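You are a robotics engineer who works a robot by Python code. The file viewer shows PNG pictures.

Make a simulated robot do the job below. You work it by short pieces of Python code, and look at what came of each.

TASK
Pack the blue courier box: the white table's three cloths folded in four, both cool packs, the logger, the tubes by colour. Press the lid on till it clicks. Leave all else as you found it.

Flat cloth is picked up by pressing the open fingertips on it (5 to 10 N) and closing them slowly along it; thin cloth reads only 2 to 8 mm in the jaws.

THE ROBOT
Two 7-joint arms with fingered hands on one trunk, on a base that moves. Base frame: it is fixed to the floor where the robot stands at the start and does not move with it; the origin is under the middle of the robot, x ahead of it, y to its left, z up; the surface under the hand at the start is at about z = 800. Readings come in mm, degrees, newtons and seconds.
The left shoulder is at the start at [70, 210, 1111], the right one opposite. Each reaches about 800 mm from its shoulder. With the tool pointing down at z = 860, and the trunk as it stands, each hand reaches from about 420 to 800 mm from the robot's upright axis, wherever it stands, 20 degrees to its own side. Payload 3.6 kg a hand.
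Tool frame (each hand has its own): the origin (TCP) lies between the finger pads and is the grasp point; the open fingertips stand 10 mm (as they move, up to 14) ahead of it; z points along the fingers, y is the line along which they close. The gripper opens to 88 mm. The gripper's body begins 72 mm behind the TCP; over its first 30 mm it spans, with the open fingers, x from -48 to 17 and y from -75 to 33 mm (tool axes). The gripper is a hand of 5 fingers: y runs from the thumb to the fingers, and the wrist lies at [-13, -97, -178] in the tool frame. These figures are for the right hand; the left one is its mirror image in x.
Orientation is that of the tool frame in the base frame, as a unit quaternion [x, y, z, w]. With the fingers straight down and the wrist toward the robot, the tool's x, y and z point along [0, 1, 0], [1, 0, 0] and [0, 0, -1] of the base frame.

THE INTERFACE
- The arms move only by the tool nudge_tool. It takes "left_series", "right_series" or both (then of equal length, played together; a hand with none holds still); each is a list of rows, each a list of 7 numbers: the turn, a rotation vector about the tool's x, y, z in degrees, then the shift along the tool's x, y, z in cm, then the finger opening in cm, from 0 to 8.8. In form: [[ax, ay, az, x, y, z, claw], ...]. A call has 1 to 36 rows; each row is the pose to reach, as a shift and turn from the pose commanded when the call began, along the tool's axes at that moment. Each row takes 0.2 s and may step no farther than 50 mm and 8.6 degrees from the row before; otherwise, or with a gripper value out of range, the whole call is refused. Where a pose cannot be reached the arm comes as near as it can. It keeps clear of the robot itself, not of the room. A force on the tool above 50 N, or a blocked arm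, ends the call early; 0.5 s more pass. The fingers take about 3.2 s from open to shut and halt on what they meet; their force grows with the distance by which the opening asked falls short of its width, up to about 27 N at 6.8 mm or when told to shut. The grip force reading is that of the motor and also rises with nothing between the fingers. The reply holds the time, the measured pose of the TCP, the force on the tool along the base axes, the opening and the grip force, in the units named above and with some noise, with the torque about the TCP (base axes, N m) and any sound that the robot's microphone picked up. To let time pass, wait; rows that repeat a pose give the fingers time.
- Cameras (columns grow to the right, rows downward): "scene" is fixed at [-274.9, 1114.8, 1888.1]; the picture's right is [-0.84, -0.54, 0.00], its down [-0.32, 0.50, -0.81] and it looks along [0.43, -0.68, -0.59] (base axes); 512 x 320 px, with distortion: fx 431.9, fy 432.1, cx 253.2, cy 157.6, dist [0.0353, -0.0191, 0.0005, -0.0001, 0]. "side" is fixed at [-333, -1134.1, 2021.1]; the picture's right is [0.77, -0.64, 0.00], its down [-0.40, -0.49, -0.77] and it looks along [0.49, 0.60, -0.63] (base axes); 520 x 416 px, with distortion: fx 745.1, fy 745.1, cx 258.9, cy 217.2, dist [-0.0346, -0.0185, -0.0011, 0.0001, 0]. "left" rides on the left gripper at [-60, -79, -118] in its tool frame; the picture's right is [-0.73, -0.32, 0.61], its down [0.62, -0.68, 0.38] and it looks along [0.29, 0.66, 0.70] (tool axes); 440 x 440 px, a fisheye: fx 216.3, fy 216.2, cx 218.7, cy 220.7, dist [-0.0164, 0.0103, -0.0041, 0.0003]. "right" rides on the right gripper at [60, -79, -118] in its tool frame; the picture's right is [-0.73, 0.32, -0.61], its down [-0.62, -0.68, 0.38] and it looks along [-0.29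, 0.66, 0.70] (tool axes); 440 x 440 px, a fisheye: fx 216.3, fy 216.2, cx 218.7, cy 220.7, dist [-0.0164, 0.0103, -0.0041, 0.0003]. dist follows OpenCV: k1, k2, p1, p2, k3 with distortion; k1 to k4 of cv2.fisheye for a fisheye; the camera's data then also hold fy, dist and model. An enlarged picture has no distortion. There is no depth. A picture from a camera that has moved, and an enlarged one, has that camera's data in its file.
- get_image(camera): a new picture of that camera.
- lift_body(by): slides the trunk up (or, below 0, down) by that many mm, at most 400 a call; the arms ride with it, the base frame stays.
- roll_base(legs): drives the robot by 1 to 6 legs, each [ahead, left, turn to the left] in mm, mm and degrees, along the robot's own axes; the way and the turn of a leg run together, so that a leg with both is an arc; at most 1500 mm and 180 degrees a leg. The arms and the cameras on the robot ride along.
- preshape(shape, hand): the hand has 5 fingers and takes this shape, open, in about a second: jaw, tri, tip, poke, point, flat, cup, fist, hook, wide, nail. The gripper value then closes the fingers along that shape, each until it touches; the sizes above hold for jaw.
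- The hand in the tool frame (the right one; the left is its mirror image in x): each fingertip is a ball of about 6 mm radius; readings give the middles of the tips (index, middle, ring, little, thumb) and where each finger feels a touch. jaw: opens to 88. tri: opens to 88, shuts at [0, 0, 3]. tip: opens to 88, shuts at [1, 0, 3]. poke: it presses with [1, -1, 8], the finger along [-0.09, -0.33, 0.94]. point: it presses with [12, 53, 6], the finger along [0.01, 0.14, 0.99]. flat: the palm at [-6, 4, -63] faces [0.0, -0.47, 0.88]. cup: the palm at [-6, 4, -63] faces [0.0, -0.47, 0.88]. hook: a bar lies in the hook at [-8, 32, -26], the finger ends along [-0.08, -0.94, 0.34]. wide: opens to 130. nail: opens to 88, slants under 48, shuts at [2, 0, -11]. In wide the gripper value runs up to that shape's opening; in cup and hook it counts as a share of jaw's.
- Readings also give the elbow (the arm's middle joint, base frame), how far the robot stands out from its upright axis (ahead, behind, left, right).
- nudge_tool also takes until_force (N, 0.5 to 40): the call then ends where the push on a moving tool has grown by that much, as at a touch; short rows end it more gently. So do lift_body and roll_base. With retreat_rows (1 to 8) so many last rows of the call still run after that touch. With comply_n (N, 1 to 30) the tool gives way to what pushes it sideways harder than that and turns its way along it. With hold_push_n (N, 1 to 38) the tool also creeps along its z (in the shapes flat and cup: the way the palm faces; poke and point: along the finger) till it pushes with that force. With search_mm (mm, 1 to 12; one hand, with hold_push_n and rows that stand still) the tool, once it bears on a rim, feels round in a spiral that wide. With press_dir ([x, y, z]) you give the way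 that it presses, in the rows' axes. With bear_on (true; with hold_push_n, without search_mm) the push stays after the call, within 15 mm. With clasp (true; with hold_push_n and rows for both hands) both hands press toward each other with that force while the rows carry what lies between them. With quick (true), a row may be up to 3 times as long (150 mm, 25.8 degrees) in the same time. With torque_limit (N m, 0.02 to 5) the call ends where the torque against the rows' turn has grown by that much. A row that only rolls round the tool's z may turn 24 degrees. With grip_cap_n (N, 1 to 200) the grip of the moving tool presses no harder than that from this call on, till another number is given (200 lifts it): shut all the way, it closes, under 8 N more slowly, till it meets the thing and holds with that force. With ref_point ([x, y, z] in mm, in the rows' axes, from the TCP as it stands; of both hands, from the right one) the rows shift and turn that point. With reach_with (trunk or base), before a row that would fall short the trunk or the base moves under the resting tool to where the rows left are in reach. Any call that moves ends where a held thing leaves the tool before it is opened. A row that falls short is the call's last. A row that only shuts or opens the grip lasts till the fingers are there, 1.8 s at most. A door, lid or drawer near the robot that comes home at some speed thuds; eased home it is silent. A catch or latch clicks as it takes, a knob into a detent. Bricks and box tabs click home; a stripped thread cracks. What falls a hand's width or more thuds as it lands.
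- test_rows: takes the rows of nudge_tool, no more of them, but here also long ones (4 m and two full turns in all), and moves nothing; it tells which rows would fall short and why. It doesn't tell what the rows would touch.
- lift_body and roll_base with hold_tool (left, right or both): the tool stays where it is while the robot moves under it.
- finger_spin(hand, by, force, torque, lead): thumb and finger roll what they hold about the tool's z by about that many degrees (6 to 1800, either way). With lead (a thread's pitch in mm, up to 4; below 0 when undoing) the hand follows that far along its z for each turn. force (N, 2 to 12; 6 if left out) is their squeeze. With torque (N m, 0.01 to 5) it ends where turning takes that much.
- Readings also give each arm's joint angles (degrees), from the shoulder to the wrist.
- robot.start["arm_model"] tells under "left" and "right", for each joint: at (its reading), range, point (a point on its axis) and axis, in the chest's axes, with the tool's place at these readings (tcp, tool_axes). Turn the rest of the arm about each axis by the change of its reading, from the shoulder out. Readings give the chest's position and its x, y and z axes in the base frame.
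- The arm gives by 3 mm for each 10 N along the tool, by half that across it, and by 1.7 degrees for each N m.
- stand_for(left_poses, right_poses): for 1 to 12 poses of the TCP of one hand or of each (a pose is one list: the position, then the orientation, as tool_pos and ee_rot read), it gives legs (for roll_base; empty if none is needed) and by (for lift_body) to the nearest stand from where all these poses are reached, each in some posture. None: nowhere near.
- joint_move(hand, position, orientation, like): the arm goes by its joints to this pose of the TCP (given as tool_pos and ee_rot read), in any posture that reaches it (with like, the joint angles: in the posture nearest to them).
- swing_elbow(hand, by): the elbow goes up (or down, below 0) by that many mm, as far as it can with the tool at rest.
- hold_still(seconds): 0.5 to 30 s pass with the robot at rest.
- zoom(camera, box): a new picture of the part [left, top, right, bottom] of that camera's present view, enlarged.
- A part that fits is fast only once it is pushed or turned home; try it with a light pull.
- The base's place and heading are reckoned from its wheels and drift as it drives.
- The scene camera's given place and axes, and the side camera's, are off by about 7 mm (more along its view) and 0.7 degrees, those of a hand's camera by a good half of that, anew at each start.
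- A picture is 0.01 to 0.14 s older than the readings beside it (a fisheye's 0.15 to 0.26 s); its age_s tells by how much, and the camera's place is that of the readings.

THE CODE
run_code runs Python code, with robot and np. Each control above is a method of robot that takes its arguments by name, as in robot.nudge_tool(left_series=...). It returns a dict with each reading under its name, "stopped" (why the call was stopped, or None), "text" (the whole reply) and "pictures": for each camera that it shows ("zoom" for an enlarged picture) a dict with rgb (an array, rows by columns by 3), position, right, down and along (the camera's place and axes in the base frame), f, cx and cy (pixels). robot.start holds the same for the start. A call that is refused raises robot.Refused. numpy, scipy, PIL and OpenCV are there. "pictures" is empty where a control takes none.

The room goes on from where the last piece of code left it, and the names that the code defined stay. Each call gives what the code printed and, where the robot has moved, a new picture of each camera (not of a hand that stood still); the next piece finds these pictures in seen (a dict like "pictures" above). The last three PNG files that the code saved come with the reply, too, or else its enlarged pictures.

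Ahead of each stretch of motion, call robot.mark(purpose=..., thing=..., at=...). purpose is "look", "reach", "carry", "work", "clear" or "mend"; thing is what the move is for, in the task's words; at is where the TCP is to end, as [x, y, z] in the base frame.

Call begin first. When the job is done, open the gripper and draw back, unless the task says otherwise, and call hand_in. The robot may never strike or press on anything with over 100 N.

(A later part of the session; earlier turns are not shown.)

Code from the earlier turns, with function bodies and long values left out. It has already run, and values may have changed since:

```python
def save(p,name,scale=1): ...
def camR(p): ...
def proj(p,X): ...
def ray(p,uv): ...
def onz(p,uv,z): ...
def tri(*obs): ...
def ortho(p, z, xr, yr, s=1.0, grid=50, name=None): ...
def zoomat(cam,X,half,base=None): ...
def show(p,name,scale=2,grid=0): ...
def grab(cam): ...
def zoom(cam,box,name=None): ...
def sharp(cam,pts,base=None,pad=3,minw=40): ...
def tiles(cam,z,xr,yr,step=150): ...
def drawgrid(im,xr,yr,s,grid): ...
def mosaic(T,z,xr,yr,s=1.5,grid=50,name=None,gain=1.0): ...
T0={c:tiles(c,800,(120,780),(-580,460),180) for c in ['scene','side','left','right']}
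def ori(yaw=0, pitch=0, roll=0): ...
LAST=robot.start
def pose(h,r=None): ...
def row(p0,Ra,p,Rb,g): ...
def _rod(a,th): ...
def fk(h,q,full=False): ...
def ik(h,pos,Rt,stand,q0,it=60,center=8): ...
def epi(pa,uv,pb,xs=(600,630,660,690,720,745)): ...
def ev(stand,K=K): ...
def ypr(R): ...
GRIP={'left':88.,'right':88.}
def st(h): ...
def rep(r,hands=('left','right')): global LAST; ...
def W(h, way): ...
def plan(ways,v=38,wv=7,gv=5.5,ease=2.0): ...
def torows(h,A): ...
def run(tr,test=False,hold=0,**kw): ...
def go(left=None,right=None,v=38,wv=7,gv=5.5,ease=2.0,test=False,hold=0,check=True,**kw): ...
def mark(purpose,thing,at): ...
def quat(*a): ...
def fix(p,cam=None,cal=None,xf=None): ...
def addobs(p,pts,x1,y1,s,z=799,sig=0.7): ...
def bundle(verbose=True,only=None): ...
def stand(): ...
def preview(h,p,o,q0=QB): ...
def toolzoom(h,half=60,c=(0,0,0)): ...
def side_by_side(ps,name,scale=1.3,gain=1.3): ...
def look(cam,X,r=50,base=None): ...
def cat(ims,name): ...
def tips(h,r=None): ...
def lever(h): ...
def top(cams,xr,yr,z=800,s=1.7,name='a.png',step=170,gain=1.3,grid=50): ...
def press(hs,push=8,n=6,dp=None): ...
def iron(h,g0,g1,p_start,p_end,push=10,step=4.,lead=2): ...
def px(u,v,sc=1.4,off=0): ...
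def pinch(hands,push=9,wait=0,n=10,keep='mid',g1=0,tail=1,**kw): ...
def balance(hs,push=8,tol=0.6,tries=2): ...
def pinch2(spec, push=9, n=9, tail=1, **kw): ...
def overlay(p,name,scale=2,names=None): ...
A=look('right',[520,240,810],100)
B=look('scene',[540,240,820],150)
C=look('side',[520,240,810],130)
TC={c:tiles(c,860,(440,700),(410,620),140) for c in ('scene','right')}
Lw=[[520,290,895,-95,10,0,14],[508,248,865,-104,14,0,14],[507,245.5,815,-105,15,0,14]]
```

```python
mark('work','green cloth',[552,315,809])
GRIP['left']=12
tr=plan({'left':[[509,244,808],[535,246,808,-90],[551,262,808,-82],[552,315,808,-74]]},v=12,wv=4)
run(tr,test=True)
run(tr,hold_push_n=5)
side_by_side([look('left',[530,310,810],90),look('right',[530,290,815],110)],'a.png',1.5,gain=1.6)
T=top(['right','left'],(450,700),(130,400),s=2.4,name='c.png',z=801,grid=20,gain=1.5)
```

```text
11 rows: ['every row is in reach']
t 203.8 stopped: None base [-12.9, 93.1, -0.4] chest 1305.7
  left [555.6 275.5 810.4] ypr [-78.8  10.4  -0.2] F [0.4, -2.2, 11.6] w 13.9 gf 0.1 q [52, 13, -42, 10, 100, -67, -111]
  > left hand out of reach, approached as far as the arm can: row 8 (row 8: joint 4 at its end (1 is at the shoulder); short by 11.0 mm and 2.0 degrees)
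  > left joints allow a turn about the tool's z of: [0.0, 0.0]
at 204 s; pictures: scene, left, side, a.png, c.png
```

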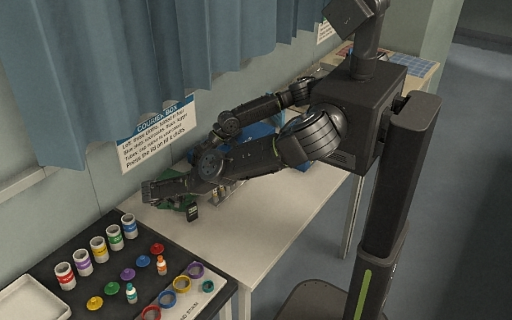

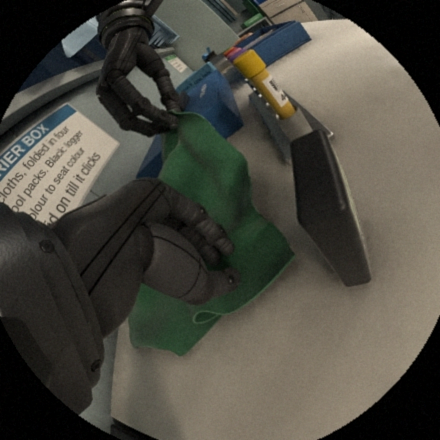

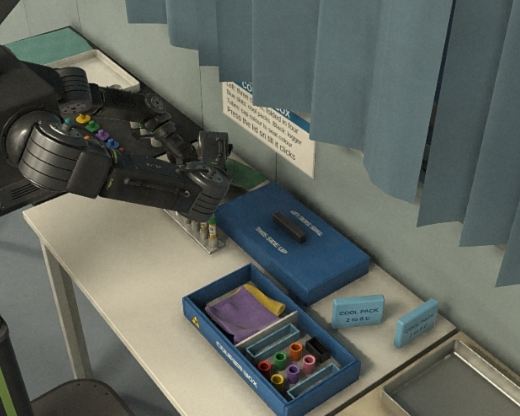

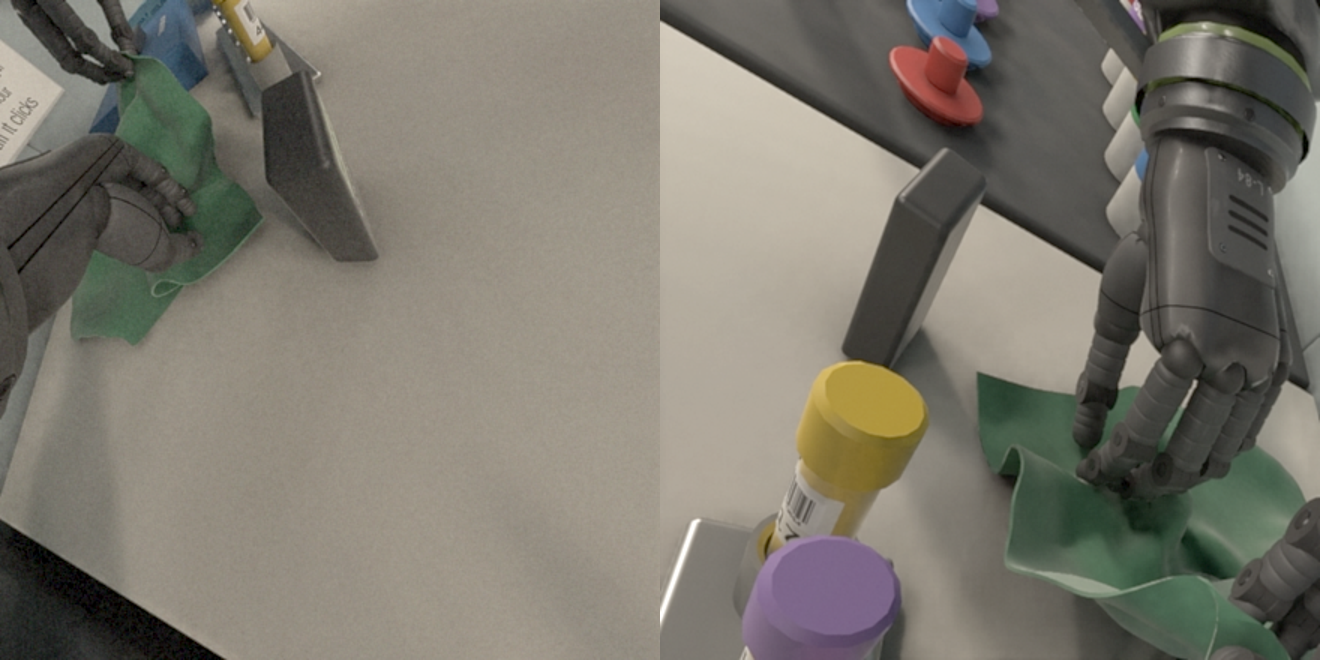

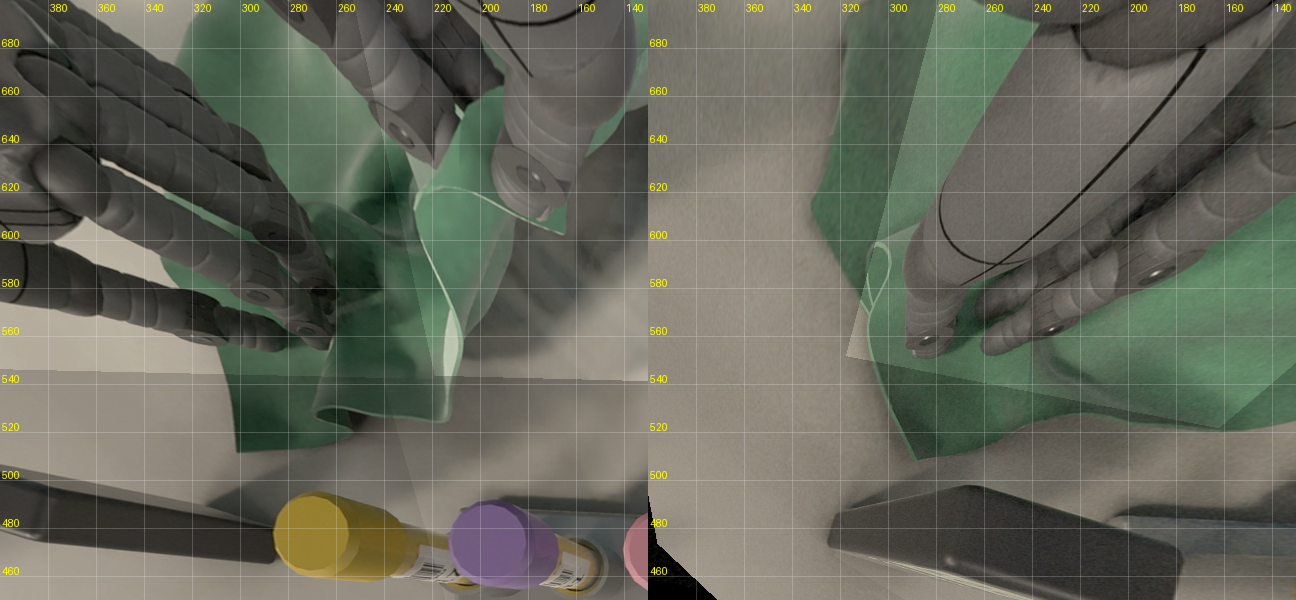

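```python
mark('work','green cloth',[550,320,809])
tr=plan({'left':[[553,285,809.5,-64,9],[550,320,809.5,-56,8]]},v=12,wv=5)
run(tr,test=True)
run(tr,hold_push_n=5)
side_by_side([look('left',[530,310,810],70),look('right',[530,290,815],110)],'a.png',1.5,gain=1.6)
T=top(['right','left'],(450,700),(130,400),s=2.4,name='c.png',z=801,grid=20,gain=1.5)
```

```text
8 rows: ['left hand would fall short: row 2, 3, 4, 5, 6, 7, 8 (row 2: joint 4 at its end (1 is at the shoulder); short by 3.0 mm and 6.0 degrees; another posture of the arm reaches the last pose; with reach_with the robot looks for a place from which the rows are in reach)']
t 204.9 stopped: None base [-12.9, 93.2, -0.4] chest 1303.4
  left [556.3 275.4 811.2] ypr [-78.4   9.9  -0.1] F [0.8, -1.3, 12.8] w 13.7 gf 0.0 q [56, 10, -43, 0, 102, -68, -116]
  > left hand out of reach, approached as far as the arm can: row 1 (row 1: joint 4 at its end (1 is at the shoulder); short by 0.0 mm and 2.0 degrees)
  > left joints allow a turn about the tool's z of: [0.0, 0.0]
at 205 s; pictures: scene, side, a.png, c.png
```

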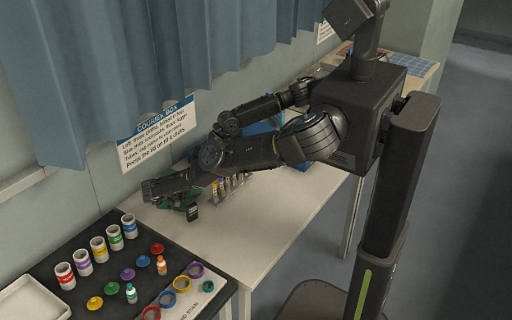

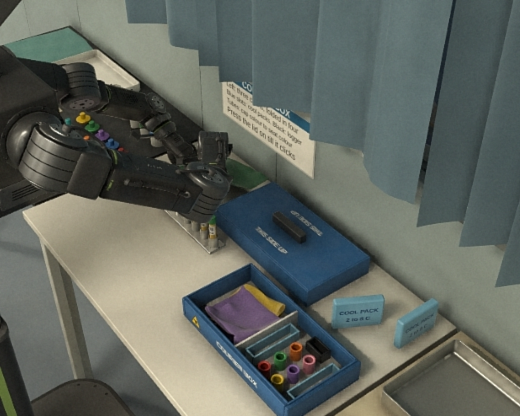

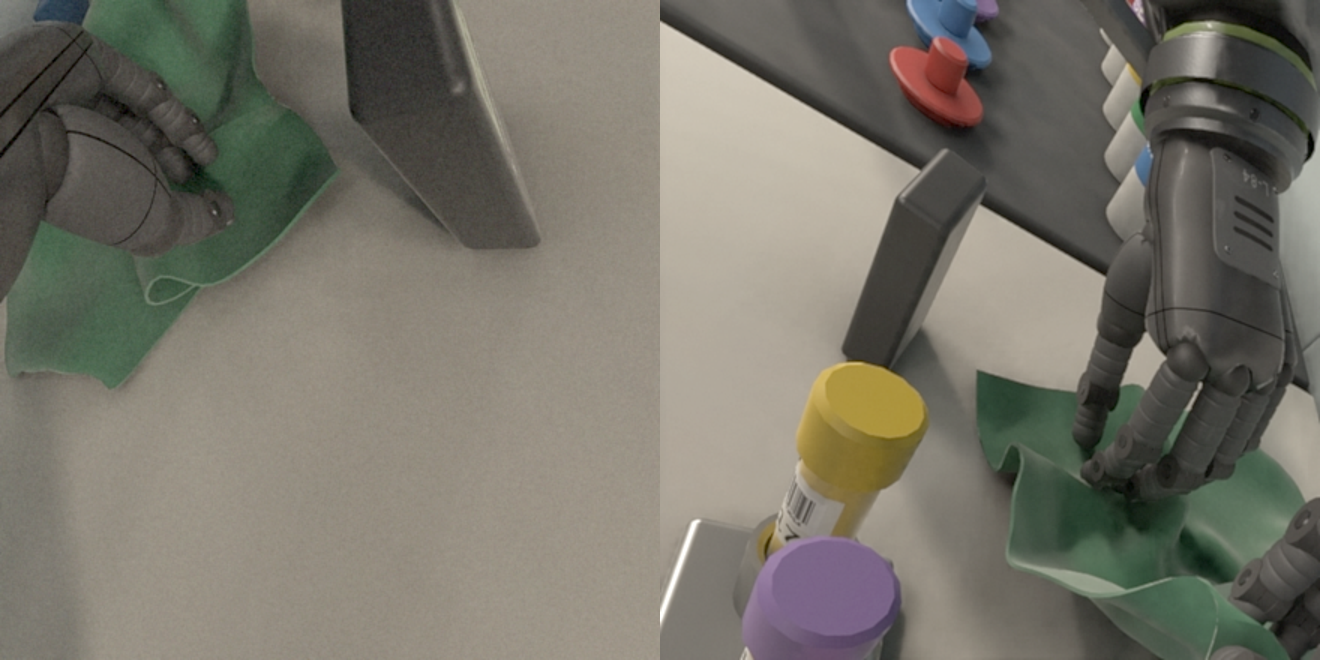

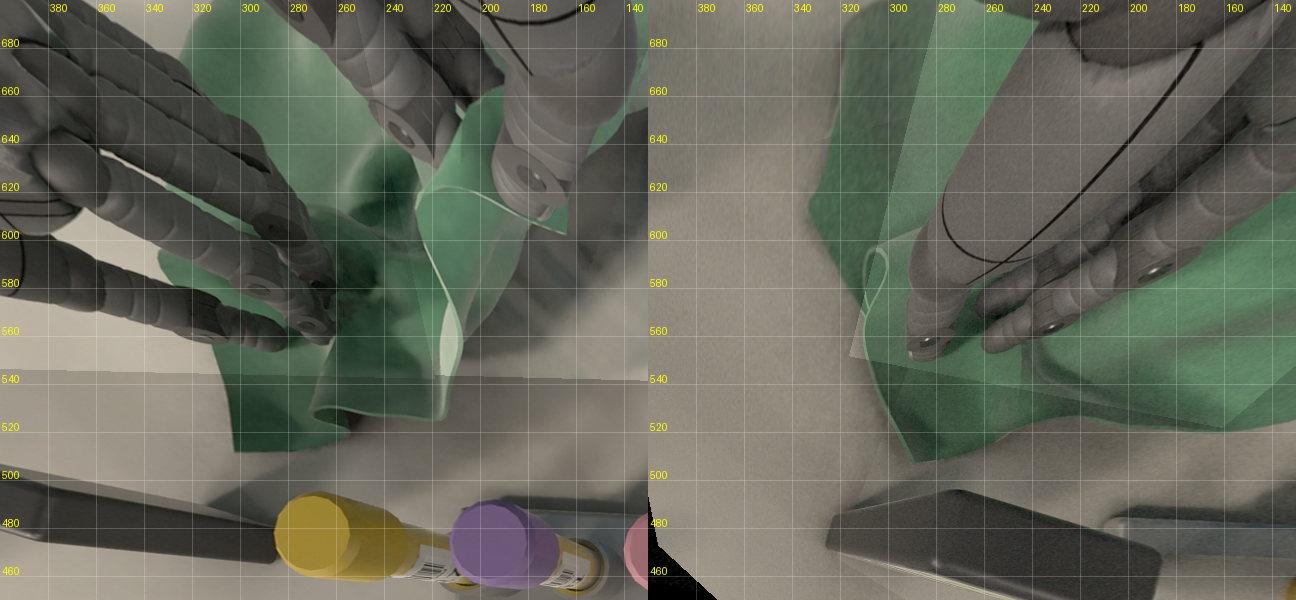

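```python
mark('mend','green cloth',[555,275,816])
rep(robot.nudge_tool(left_series=torows('left',np.array([[555.5,275.4,815,-78.4,9.9,0,14],[555,275.4,819,-78.4,9.9,0,14]]))),['left'])
rep(robot.lift_body(by=-55,hold_tool='both',until_force=10))
```

```text
t 205.6 stopped: None base [-12.9, 93.2, -0.4] chest 1304.1
  left [556.2 275.3 811.1] ypr [-78.3   9.9  -0.2] F [0.5, -1.3, 13.6] w 15.6 gf 0.2 q [55, 10, -43, 1, 102, -67, -115]
  > left hand out of reach, approached as far as the arm can: row 1 (row 1: joint 4 at its end (1 is at the shoulder); short by 5.0 mm and 0.0 degrees)
  > left joints allow a turn about the tool's z of: [0.0, 0.0]
t 206.4 stopped: None base [-12.9, 93.2, -0.4] chest 1301.8
  left [557.4 275.5 811.1] ypr [-78.3   9.8  -0.2] F [-0.2, -2.1, 15.7] w 15.8 gf 0.1 q [56, 10, -41, 1, 99, -68, -115]
  right [545.8 145.8 888.2] ypr [58.   5.5 -0.1] F [-0.3, 0.1, -0.5] w 9.7 gf 14.0 q [57, 15, -82, 67, 65, -34, -7]
  > left hand out of reach, approached as far as the arm can: row 1
at 206 s; pictures: scene, side
```

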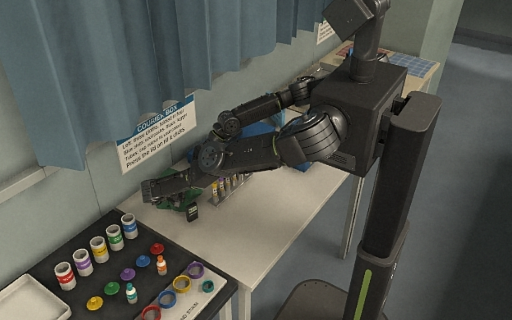

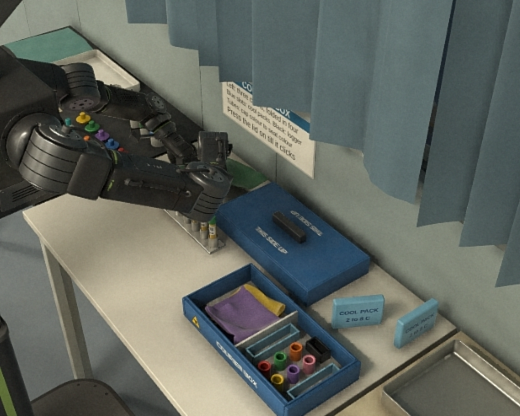

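```python
qa=np.array(LAST['left_joint angles']); s_=stand()
def fkw(h,q):
    t,R=fk(h,q); Rb=_rod([0,0,1],np.radians(s_[2])); return Rb@t+np.array([s_[0],s_[1],s_[3]]),Rb@R
off=np.array(LAST['left_tool_pos'])-fkw('left',qa)[0]; print('model offset',off)
for tgt,o in (([548,280,860],(-75,9)),([548,280,880],(-75,9))):
    q0=qa.copy(); q0[3]=45; q0[0]-=12; q0[1]+=10
    q,e,m,el=ik('left',tgt,ori(*o),s_,q0,center=0); print(q,e)
    print([(fkw('left',qa+(q-qa)*u)[0]+off).round().tolist() for u in np.linspace(0,1,9)])
```

```text
model offset [-1.   2.1 -2.6]
[ 39.   30.7 -43.1  55.8  94.1 -61.8 -80. ] 3.770565843246231e-13
[[557.0, 276.0, 811.0], [564.0, 280.0, 814.0], [568.0, 285.0, 818.0], [570.0, 288.0, 823.0], [569.0, 289.0, 829.0], [566.0, 290.0, 835.0], [561.0, 289.0, 842.0], [553.0, 286.0, 850.0], [543.0, 282.0, 857.0]]
[ 39.2  32.8 -43.2  60.5  93.6 -62.5 -76.1] 3.410605131648481e-13
[[557.0, 276.0, 811.0], [565.0, 281.0, 817.0], [571.0, 286.0, 823.0], [573.0, 289.0, 831.0], [573.0, 291.0, 839.0], [570.0, 291.0, 848.0], [564.0, 290.0, 857.0], [555.0, 287.0, 867.0], [543.0, 282.0, 877.0]]
at 206 s; pictures: none, as the robot has not moved
```

```python
q,e,m,el=ik('left',[525,268,890],ori(-80,13),s_,[39,33,-43,62,94,-62,-76],center=0)
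print(q,[(fkw('left',qa+(q-qa)*u)[0]+off).round().tolist() for u in np.linspace(0,1,7)])
mark('mend','green cloth',[525,268,890])
rep(robot.joint_move(hand='left',position=[525,268,890],orientation=quat(-80,13),like=q.tolist()),['left'])
mark('reach','green cloth',[525,268,840])
rep(robot.lift_body(by=-50,hold_tool='right'))
GRIP['left']=LAST['left_gripper_width']
A=look('left',[520,280,810],70); B=look('right',[520,280,815],90)
side_by_side([A,B],'a.png',1.5,gain=1.6)
T=top(['right','left'],(450,650),(180,380),s=3,name='c.png',z=801,grid=20,gain=1.5)
```

```text
[ 36.1  34.8 -41.7  66.   97.7 -64.8 -79.3] [[557.0, 276.0, 811.0], [567.0, 281.0, 819.0], [570.0, 284.0, 830.0], [567.0, 285.0, 843.0], [558.0, 283.0, 857.0], [542.0, 278.0, 872.0], [520.0, 270.0, 887.0]]
t 208.4 stopped: None base [-12.9, 93.2, -0.4] chest 1302.3
  left [525.5 267.6 890.3] ypr [-79.8  13.   -0.1] F [-0.2, 1.0, -0.2] w 14.1 gf 0.0 q [36, 34, -40, 66, 96, -66, -79]
t 209.8 stopped: None base [-12.9, 93.2, -0.4] chest 1251.8
  left [525.3 268.1 840.6] ypr [-80.   13.1  -0.2] F [-0.5, 0.7, 0.0] w 14.1 gf 0.1 q [36, 34, -40, 66, 96, -66, -79]
  right [547.2 146.9 888.1] ypr [58.   5.4 -0.1] F [-0.5, -0.4, -0.8] w 9.7 gf 14.5 q [61, 18, -81, 76, 64, -40, -1]
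at 210 s; pictures: scene, left, side, a.png, c.png
```

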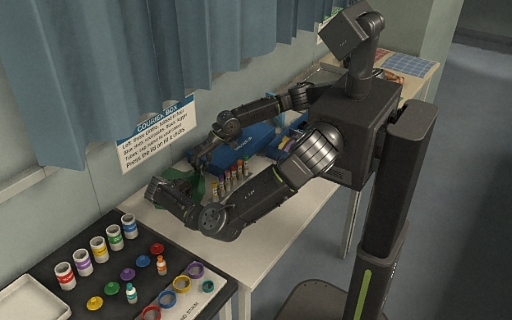

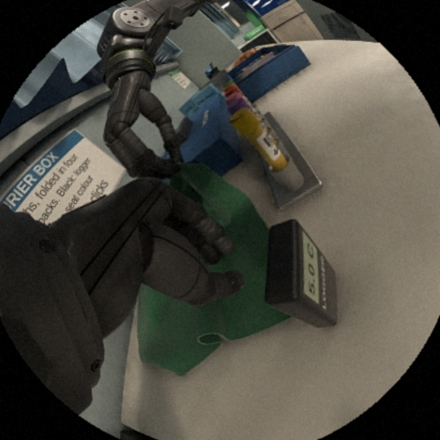

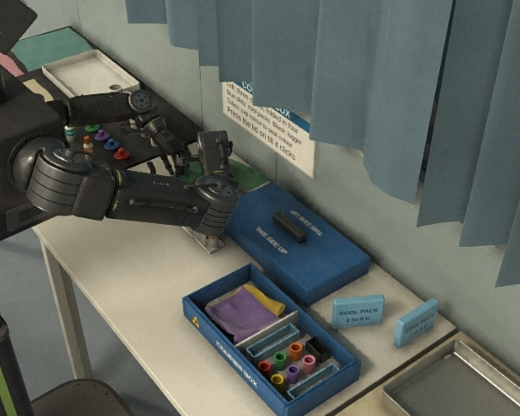

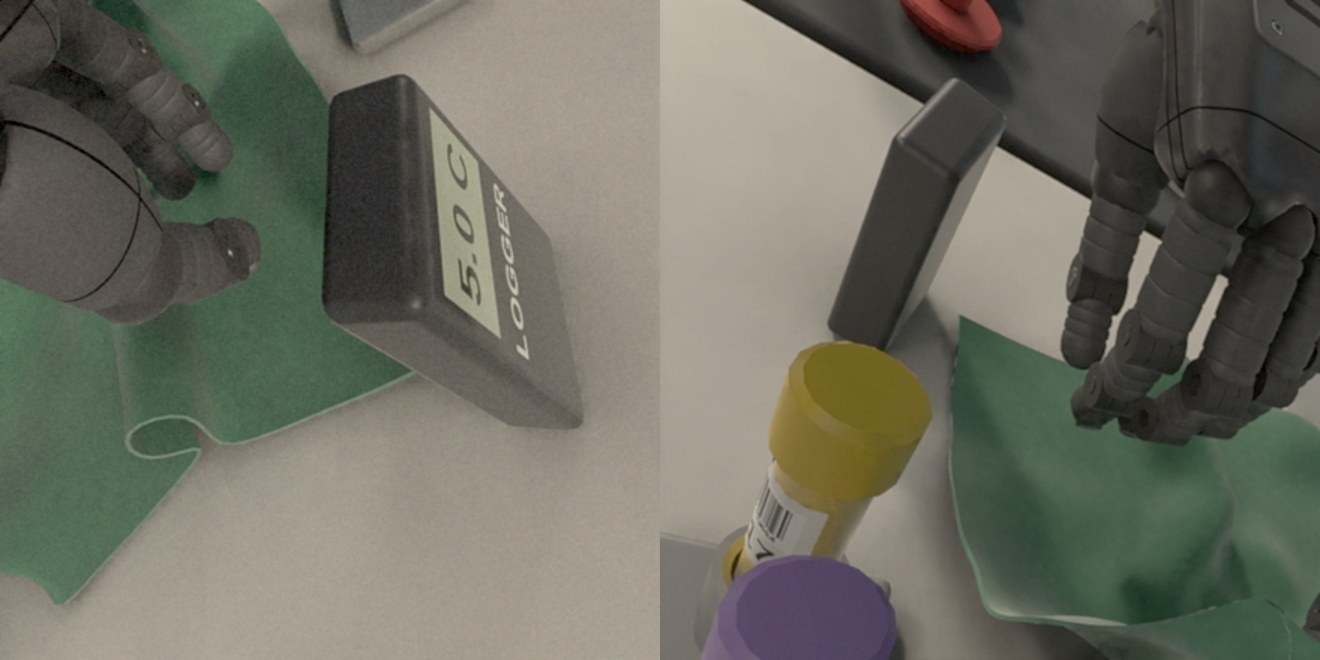

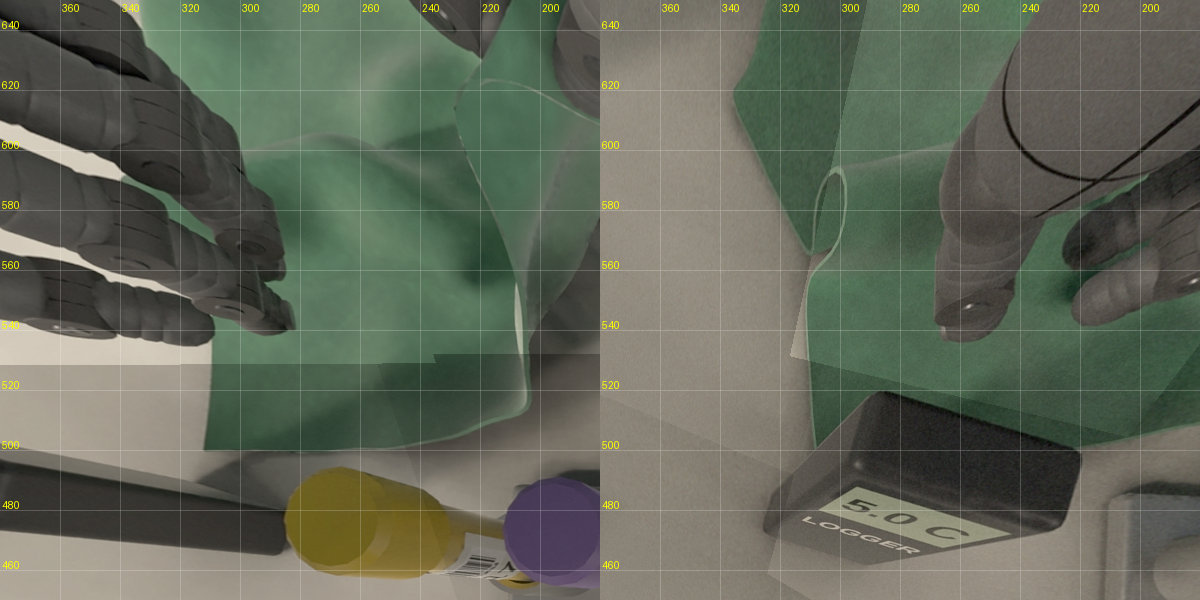

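```python
mark('reach','green cloth',[521,279,811])
go(left=[[523,275,834,-83,5,0,34],[521,279,813,-85,0.5,0,36]],v=14,wv=5)
balance(['left'])
A=look('left',[520,280,810],70); B=look('right',[520,280,815],90)
side_by_side([A,B],'a.png',1.5,gain=1.6)
```

```text
t 212.1 stopped: None base [-12.9, 93.2, -0.4] chest 1251.8
  left [520.6 278.6 812. ] ypr [-85.    0.5   0.3] F [-0.4, 1.2, 0.2] w 34.8 gf 0.0 q [40, 32, -46, 64, 86, -68, -77]
  > left joints allow a turn about the tool's z of: [30.0, -130.0]
t 213.5 stopped: None base [-12.9, 93.2, -0.4] chest 1251.8
  left [521.3 278.4 808.9] ypr [-85.    0.4   0.4] F [-0.3, 1.2, 8.4] w 36.1 gf 0.0 q [40, 31, -47, 62, 86, -68, -77]
  > left_mean force: [-0.32, 1.27, 5.78]
  > right_mean force: [-0.37, -0.2, -0.69]
  > left joints allow a turn about the tool's z of: [30.0, -120.0]
left lever -4.9 tips [[518.7, 253.7, 806.5], [532.1, 255.1, 806.2], [546.4, 256.6, 808.7], [519.2, 303.0, 807.2]]
at 214 s; pictures: scene, left, side, a.png
```

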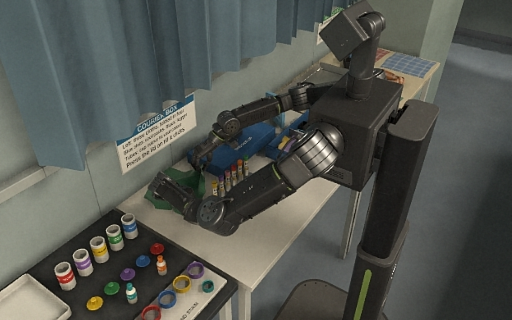

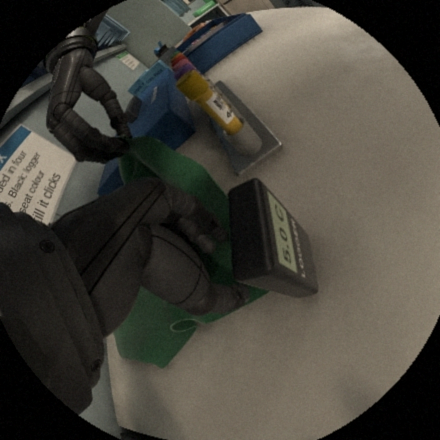

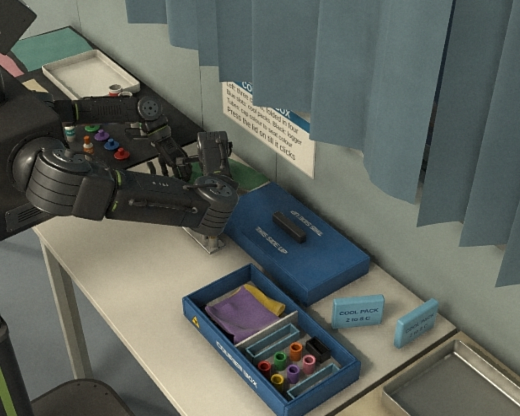

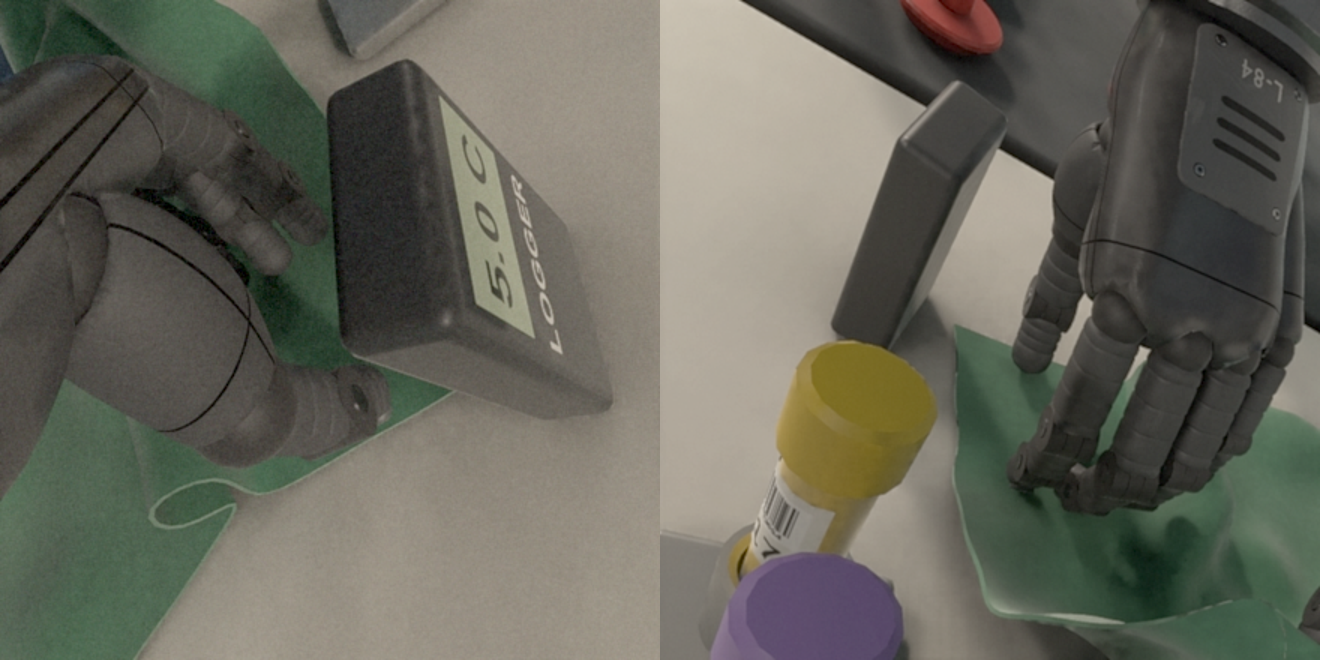

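```python
mark('work','green cloth',[521,279,809])
r=pinch2({'left':(0.1,0.2,2.0)},push=9,n=9,grip_cap_n=14)
A=look('left',[520,280,810],70); B=look('right',[520,280,815],70)
side_by_side([A,B],'a.png',1.5,gain=1.6)
```

```text
t 216.2 stopped: None base [-12.9, 93.2, -0.4] chest 1251.8
  left [521.2 275.7 807.7] ypr [-84.8   2.5   0.2] F [-1.2, 2.3, 9.6] w 9.5 gf 13.8 q [40, 31, -46, 61, 87, -68, -79]
  > left joints allow a turn about the tool's z of: [30.0, -140.0]
left [[-3.6, 8.3, 2.5], [10.3, 10.4, 2.1], [22.5, 5.7, 0.5], [36.5, 6.6, -10.4], [-1.3, -2.5, -1.1]]
at 216 s; pictures: scene, left, side, a.png
```

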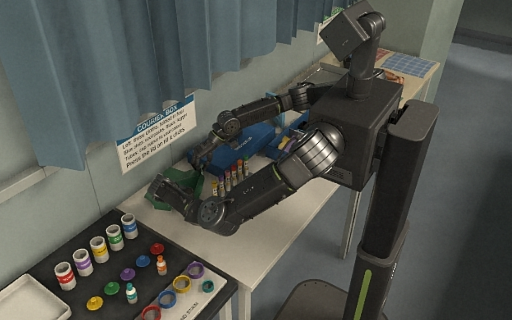

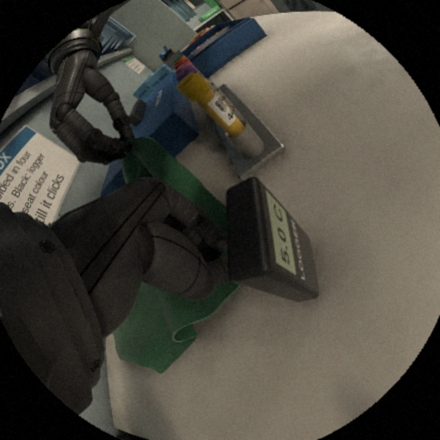

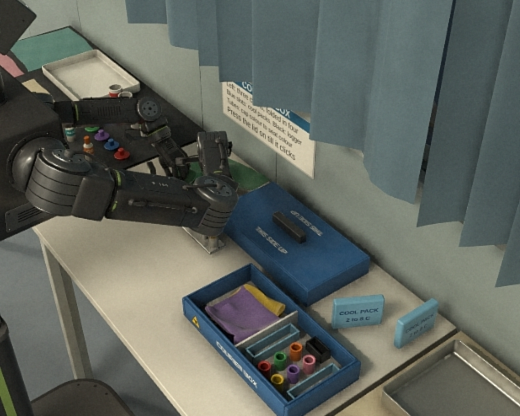

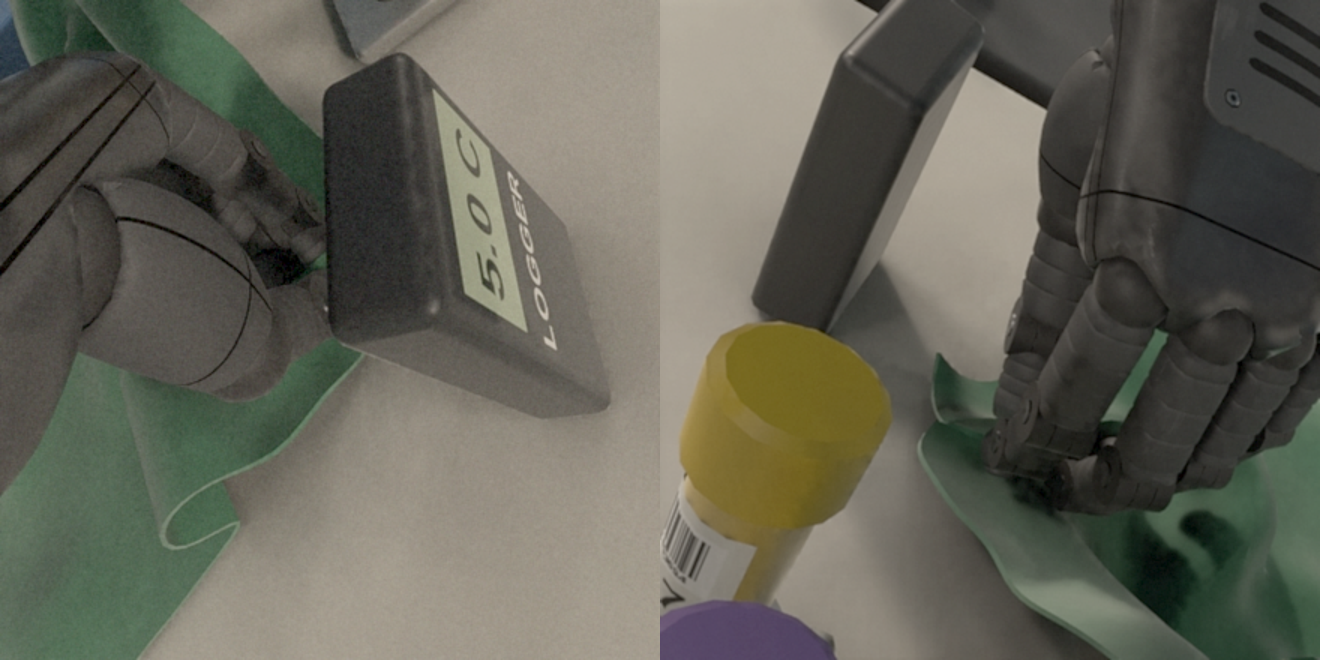

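```python
mark('carry','green cloth',[550,305,892])
go(left=[[523,277,820,-84,3],[542,292,860,-74,5],[550,305,892,-62,6]],v=16,wv=5)
A=look('left',[550,230,860],110); B=look('right',[550,260,860],110)
side_by_side([A,B],'a.png',1.5,gain=1.6)
side_by_side([look('scene',[580,230,850],160)],'b.png',1.6,gain=1.6)
```

```text
t 218.7 stopped: None base [-12.9, 93.2, -0.4] chest 1251.8
  left [550.  303.9 888.2] ypr [-62.2   6.    0.3] F [-0.5, -0.1, -0.1] w 4.4 gf 14.6 q [37, 40, -39, 78, 83, -60, -51]
  > left joints allow a turn about the tool's z of: [50.0, -90.0]
at 219 s; pictures: scene, left, side, a.png, b.png
```

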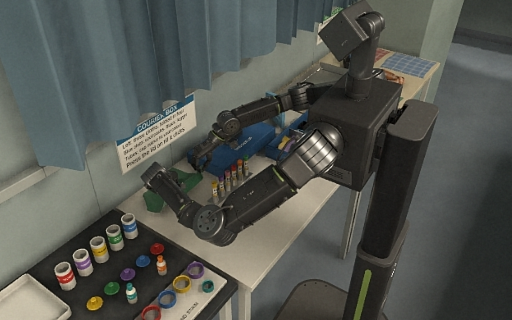

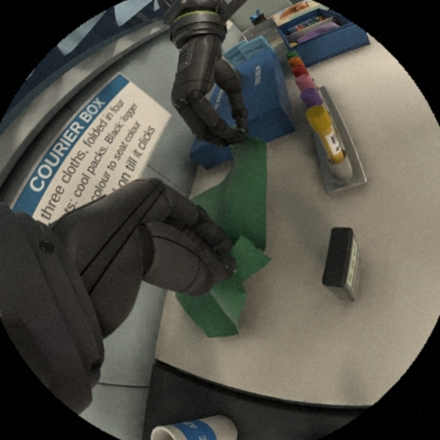

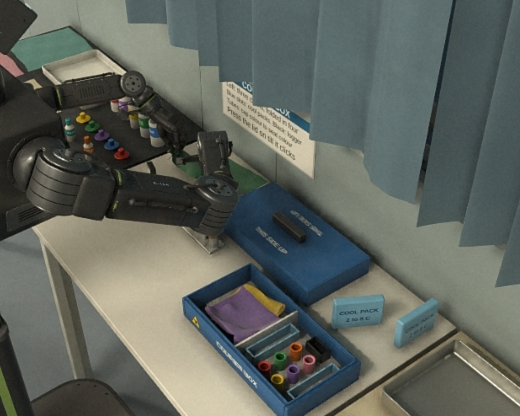

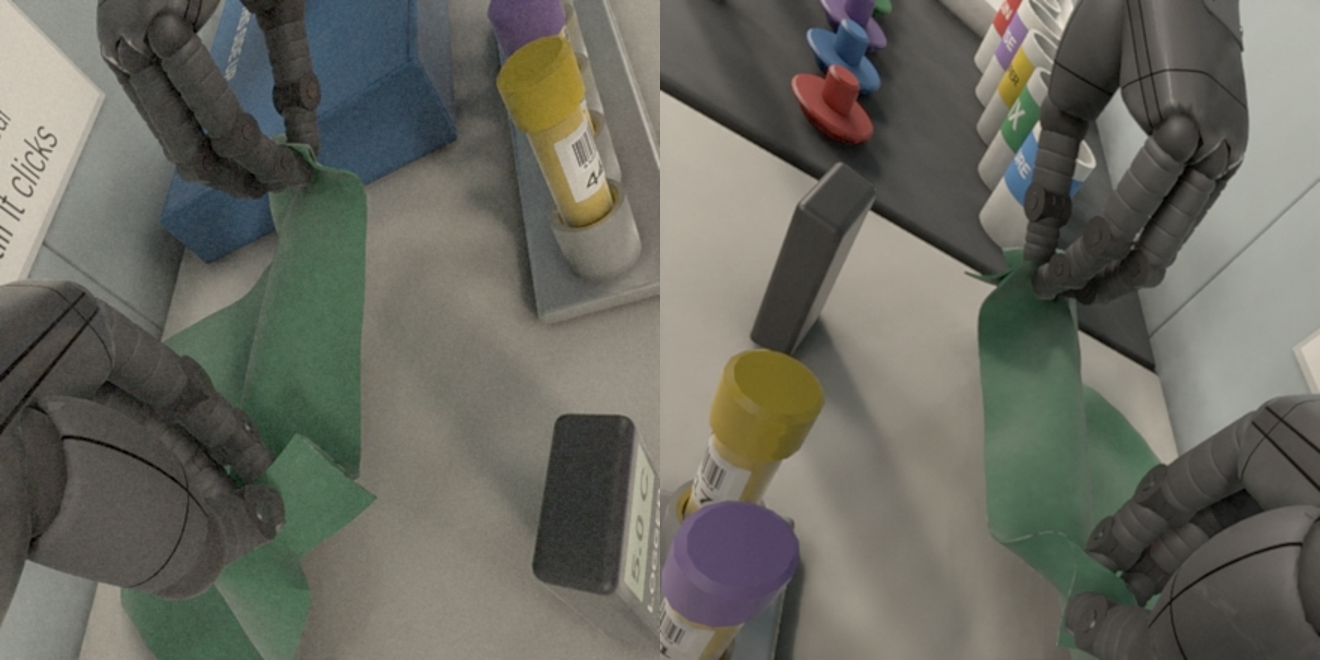

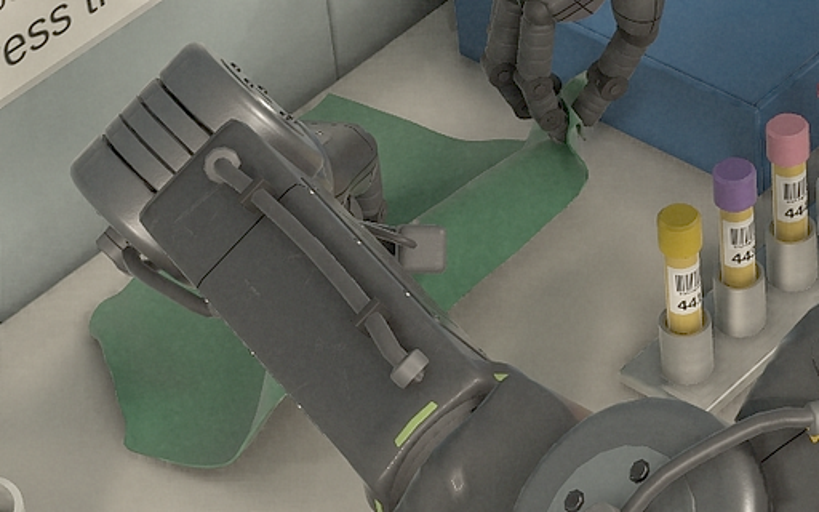

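```python
mark('carry','green cloth',[560,143,1165])
go(left=[[558,307,970,-56,10],[560,310,1050,-50,14]],right=[[556,145,970,54,10],[560,143,1050,48,14]],v=26)
rep(robot.lift_body(by=115))
X=np.array([560,226,1040])
side_by_side([look('left',X,150),look('right',X,150)],'a.png',1.5,gain=1.6)
side_by_side([look('scene',X,220),look('side',X,200)],'b.png',1.4,gain=1.6)
```

```text
t 221.0 stopped: None base [-12.9, 93.2, -0.4] chest 1252.2
  left [ 560.3  309.8 1050.2] ypr [-50.   14.    0.4] F [-0.5, -0.7, -0.4] w 4.4 gf 14.3 q [44, 50, -32, 96, 82, -62, -24]
  right [ 558.9  142.9 1050.1] ypr [47.7 14.3  0.1] F [-0.3, 2.3, -1.1] w 9.3 gf 14.3 q [69, 24, -72, 95, 54, -51, 23]
  > left joints allow a turn about the tool's z of: [60.0, -70.0]
  > right joints allow a turn about the tool's z of: [130.0, -80.0]
t 222.6 stopped: the force on the tool passed its limit at 66 N (the readings are from after the stop); the commanded pose is now the measured one base [-12.6, 93.3, -0.4] chest 1284.5
  left [ 553.8  306.5 1073.1] ypr [-49.3  13.7  -0.9] F [0.4, -0.3, 0.0] w 4.4 gf 13.8 q [42, 50, -33, 98, 82, -61, -23]
  right [ 551.8  142.5 1064.3] ypr [46.4 13.9  2.7] F [-2.5, 3.4, -6.5] w 9.3 gf 13.9 q [67, 25, -73, 95, 54, -50, 24]
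  > stops so far: 1, the hardest at 66 N
  > stopped: the force on the tool passed its limit at 66 N (the readings are from after the stop); the commanded pose is now the measured one
at 226 s; hardest force stop 66 N; pictures: scene, right, left, side, a.png, b.png
```

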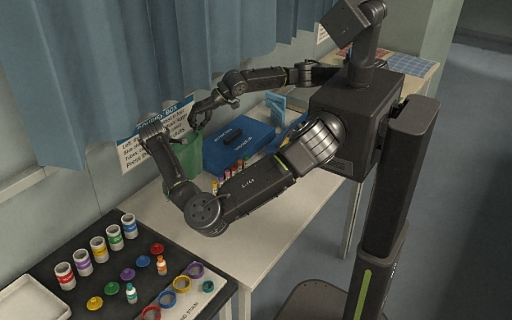

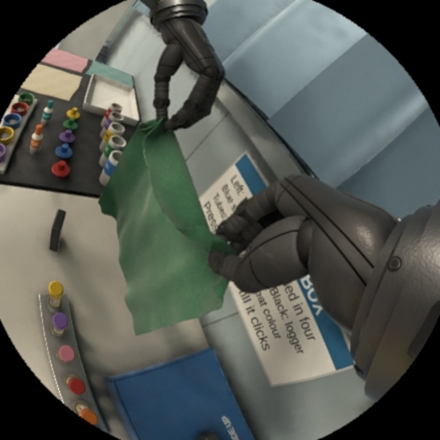

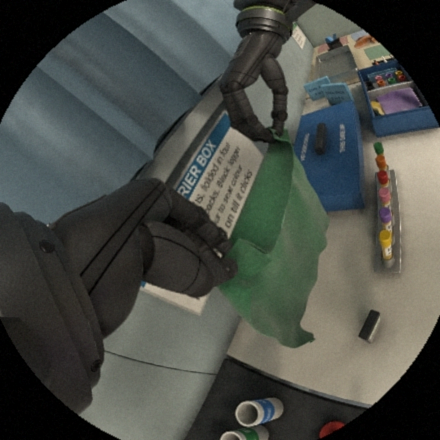

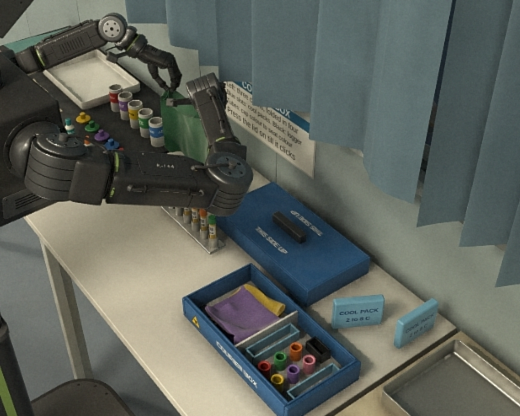

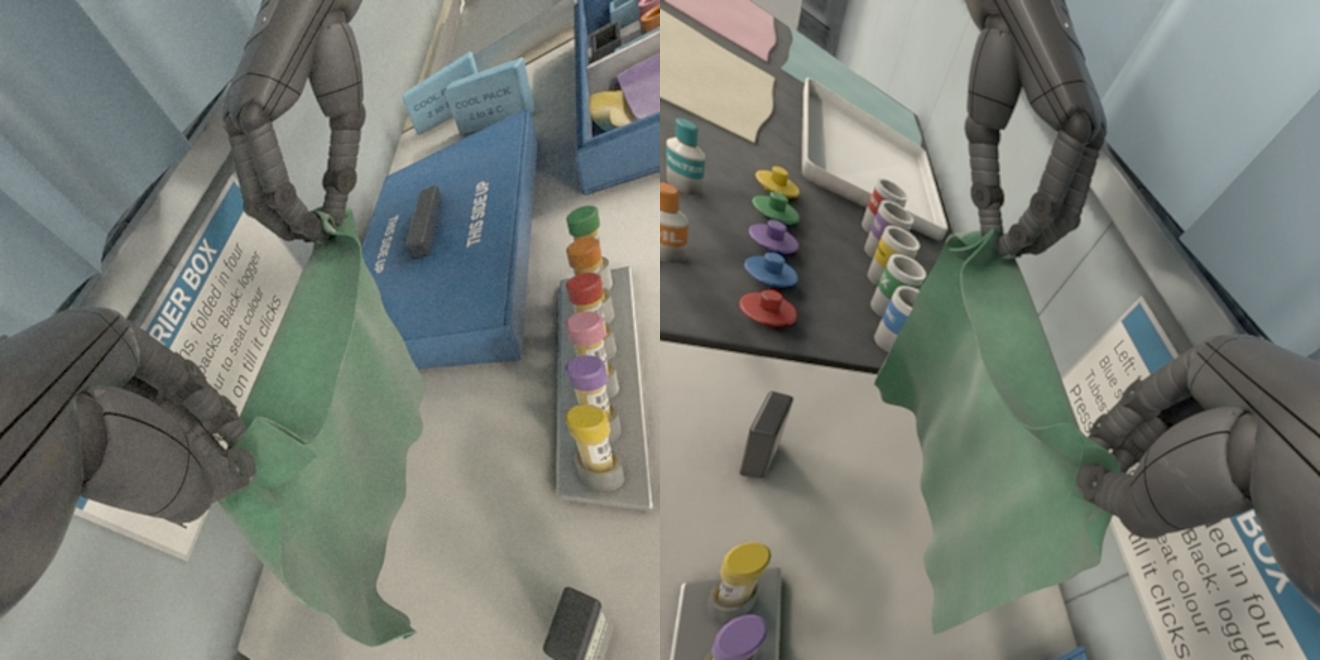

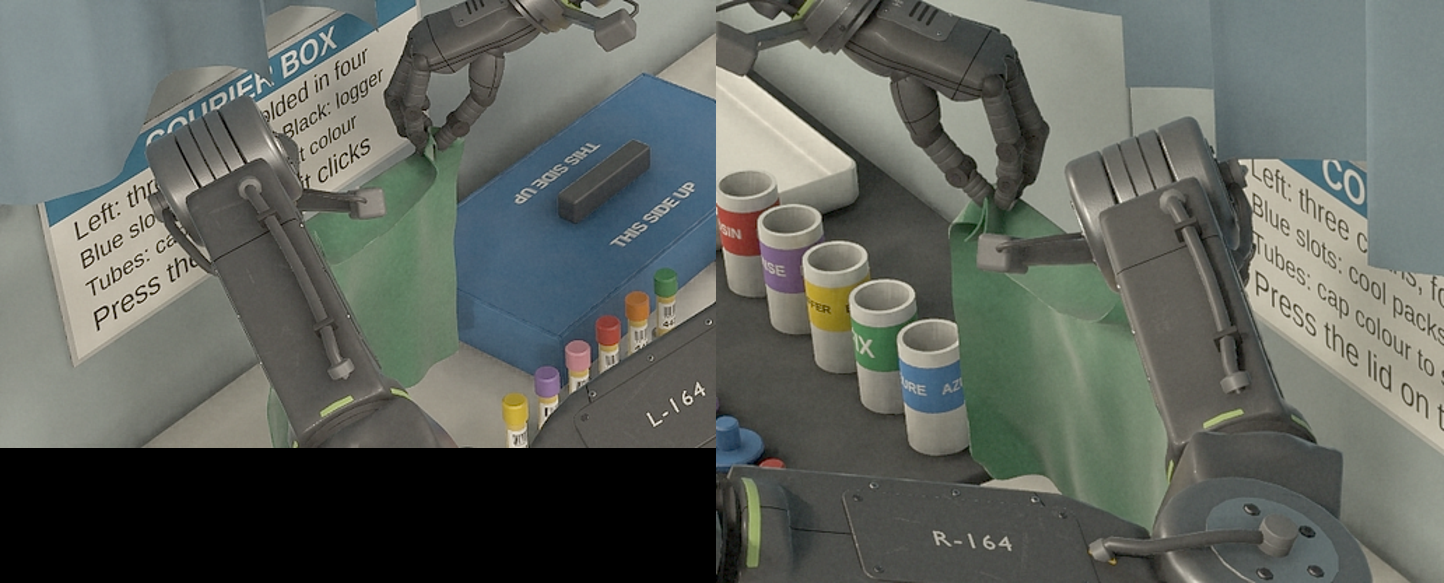

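```python
a=look('left',X,150); b=look('right',X,150)
print('bottom left',tri((a,px(411,634,1.5)),(b,px(877,383,1.5,660))))
print('bottom right',tri((a,px(424,378,1.5)),(b,px(934,633,1.5,660))))
sc=zoom('scene',[100,40,300,165]); si=zoom('side',[110,0,370,208]); show(sc,'a.png',2,50); show(si,'b.png',2,50)
for nm,p,uv in (('T0 left',T0['left'][0],(204,106)),):
    o,d=ray(fix(p),uv)
    for x in (580,600,620,640): Xc=o+d*(x-o[0])/d[0]; print(Xc.round(),proj(sc,Xc)[0],proj(si,Xc)[0])
```

```text
bottom left (array([549.4, 336.2, 875.8]), [1.6, 1.6])
bottom right (array([568.2, 120. , 855.4]), [3.2, 3.2])
[ 580.  143. 1150.] [230.2 165.8] [207.  164.7]
[ 600.  142. 1143.] [219.1 166.6] [220.9 165.5]
[ 620.  141. 1135.] [208.2 167.4] [234.5 166.2]
[ 640.  141. 1127.] [197.5 168.3] [248.  166.9]
at 226 s; pictures: a.png, b.png
```

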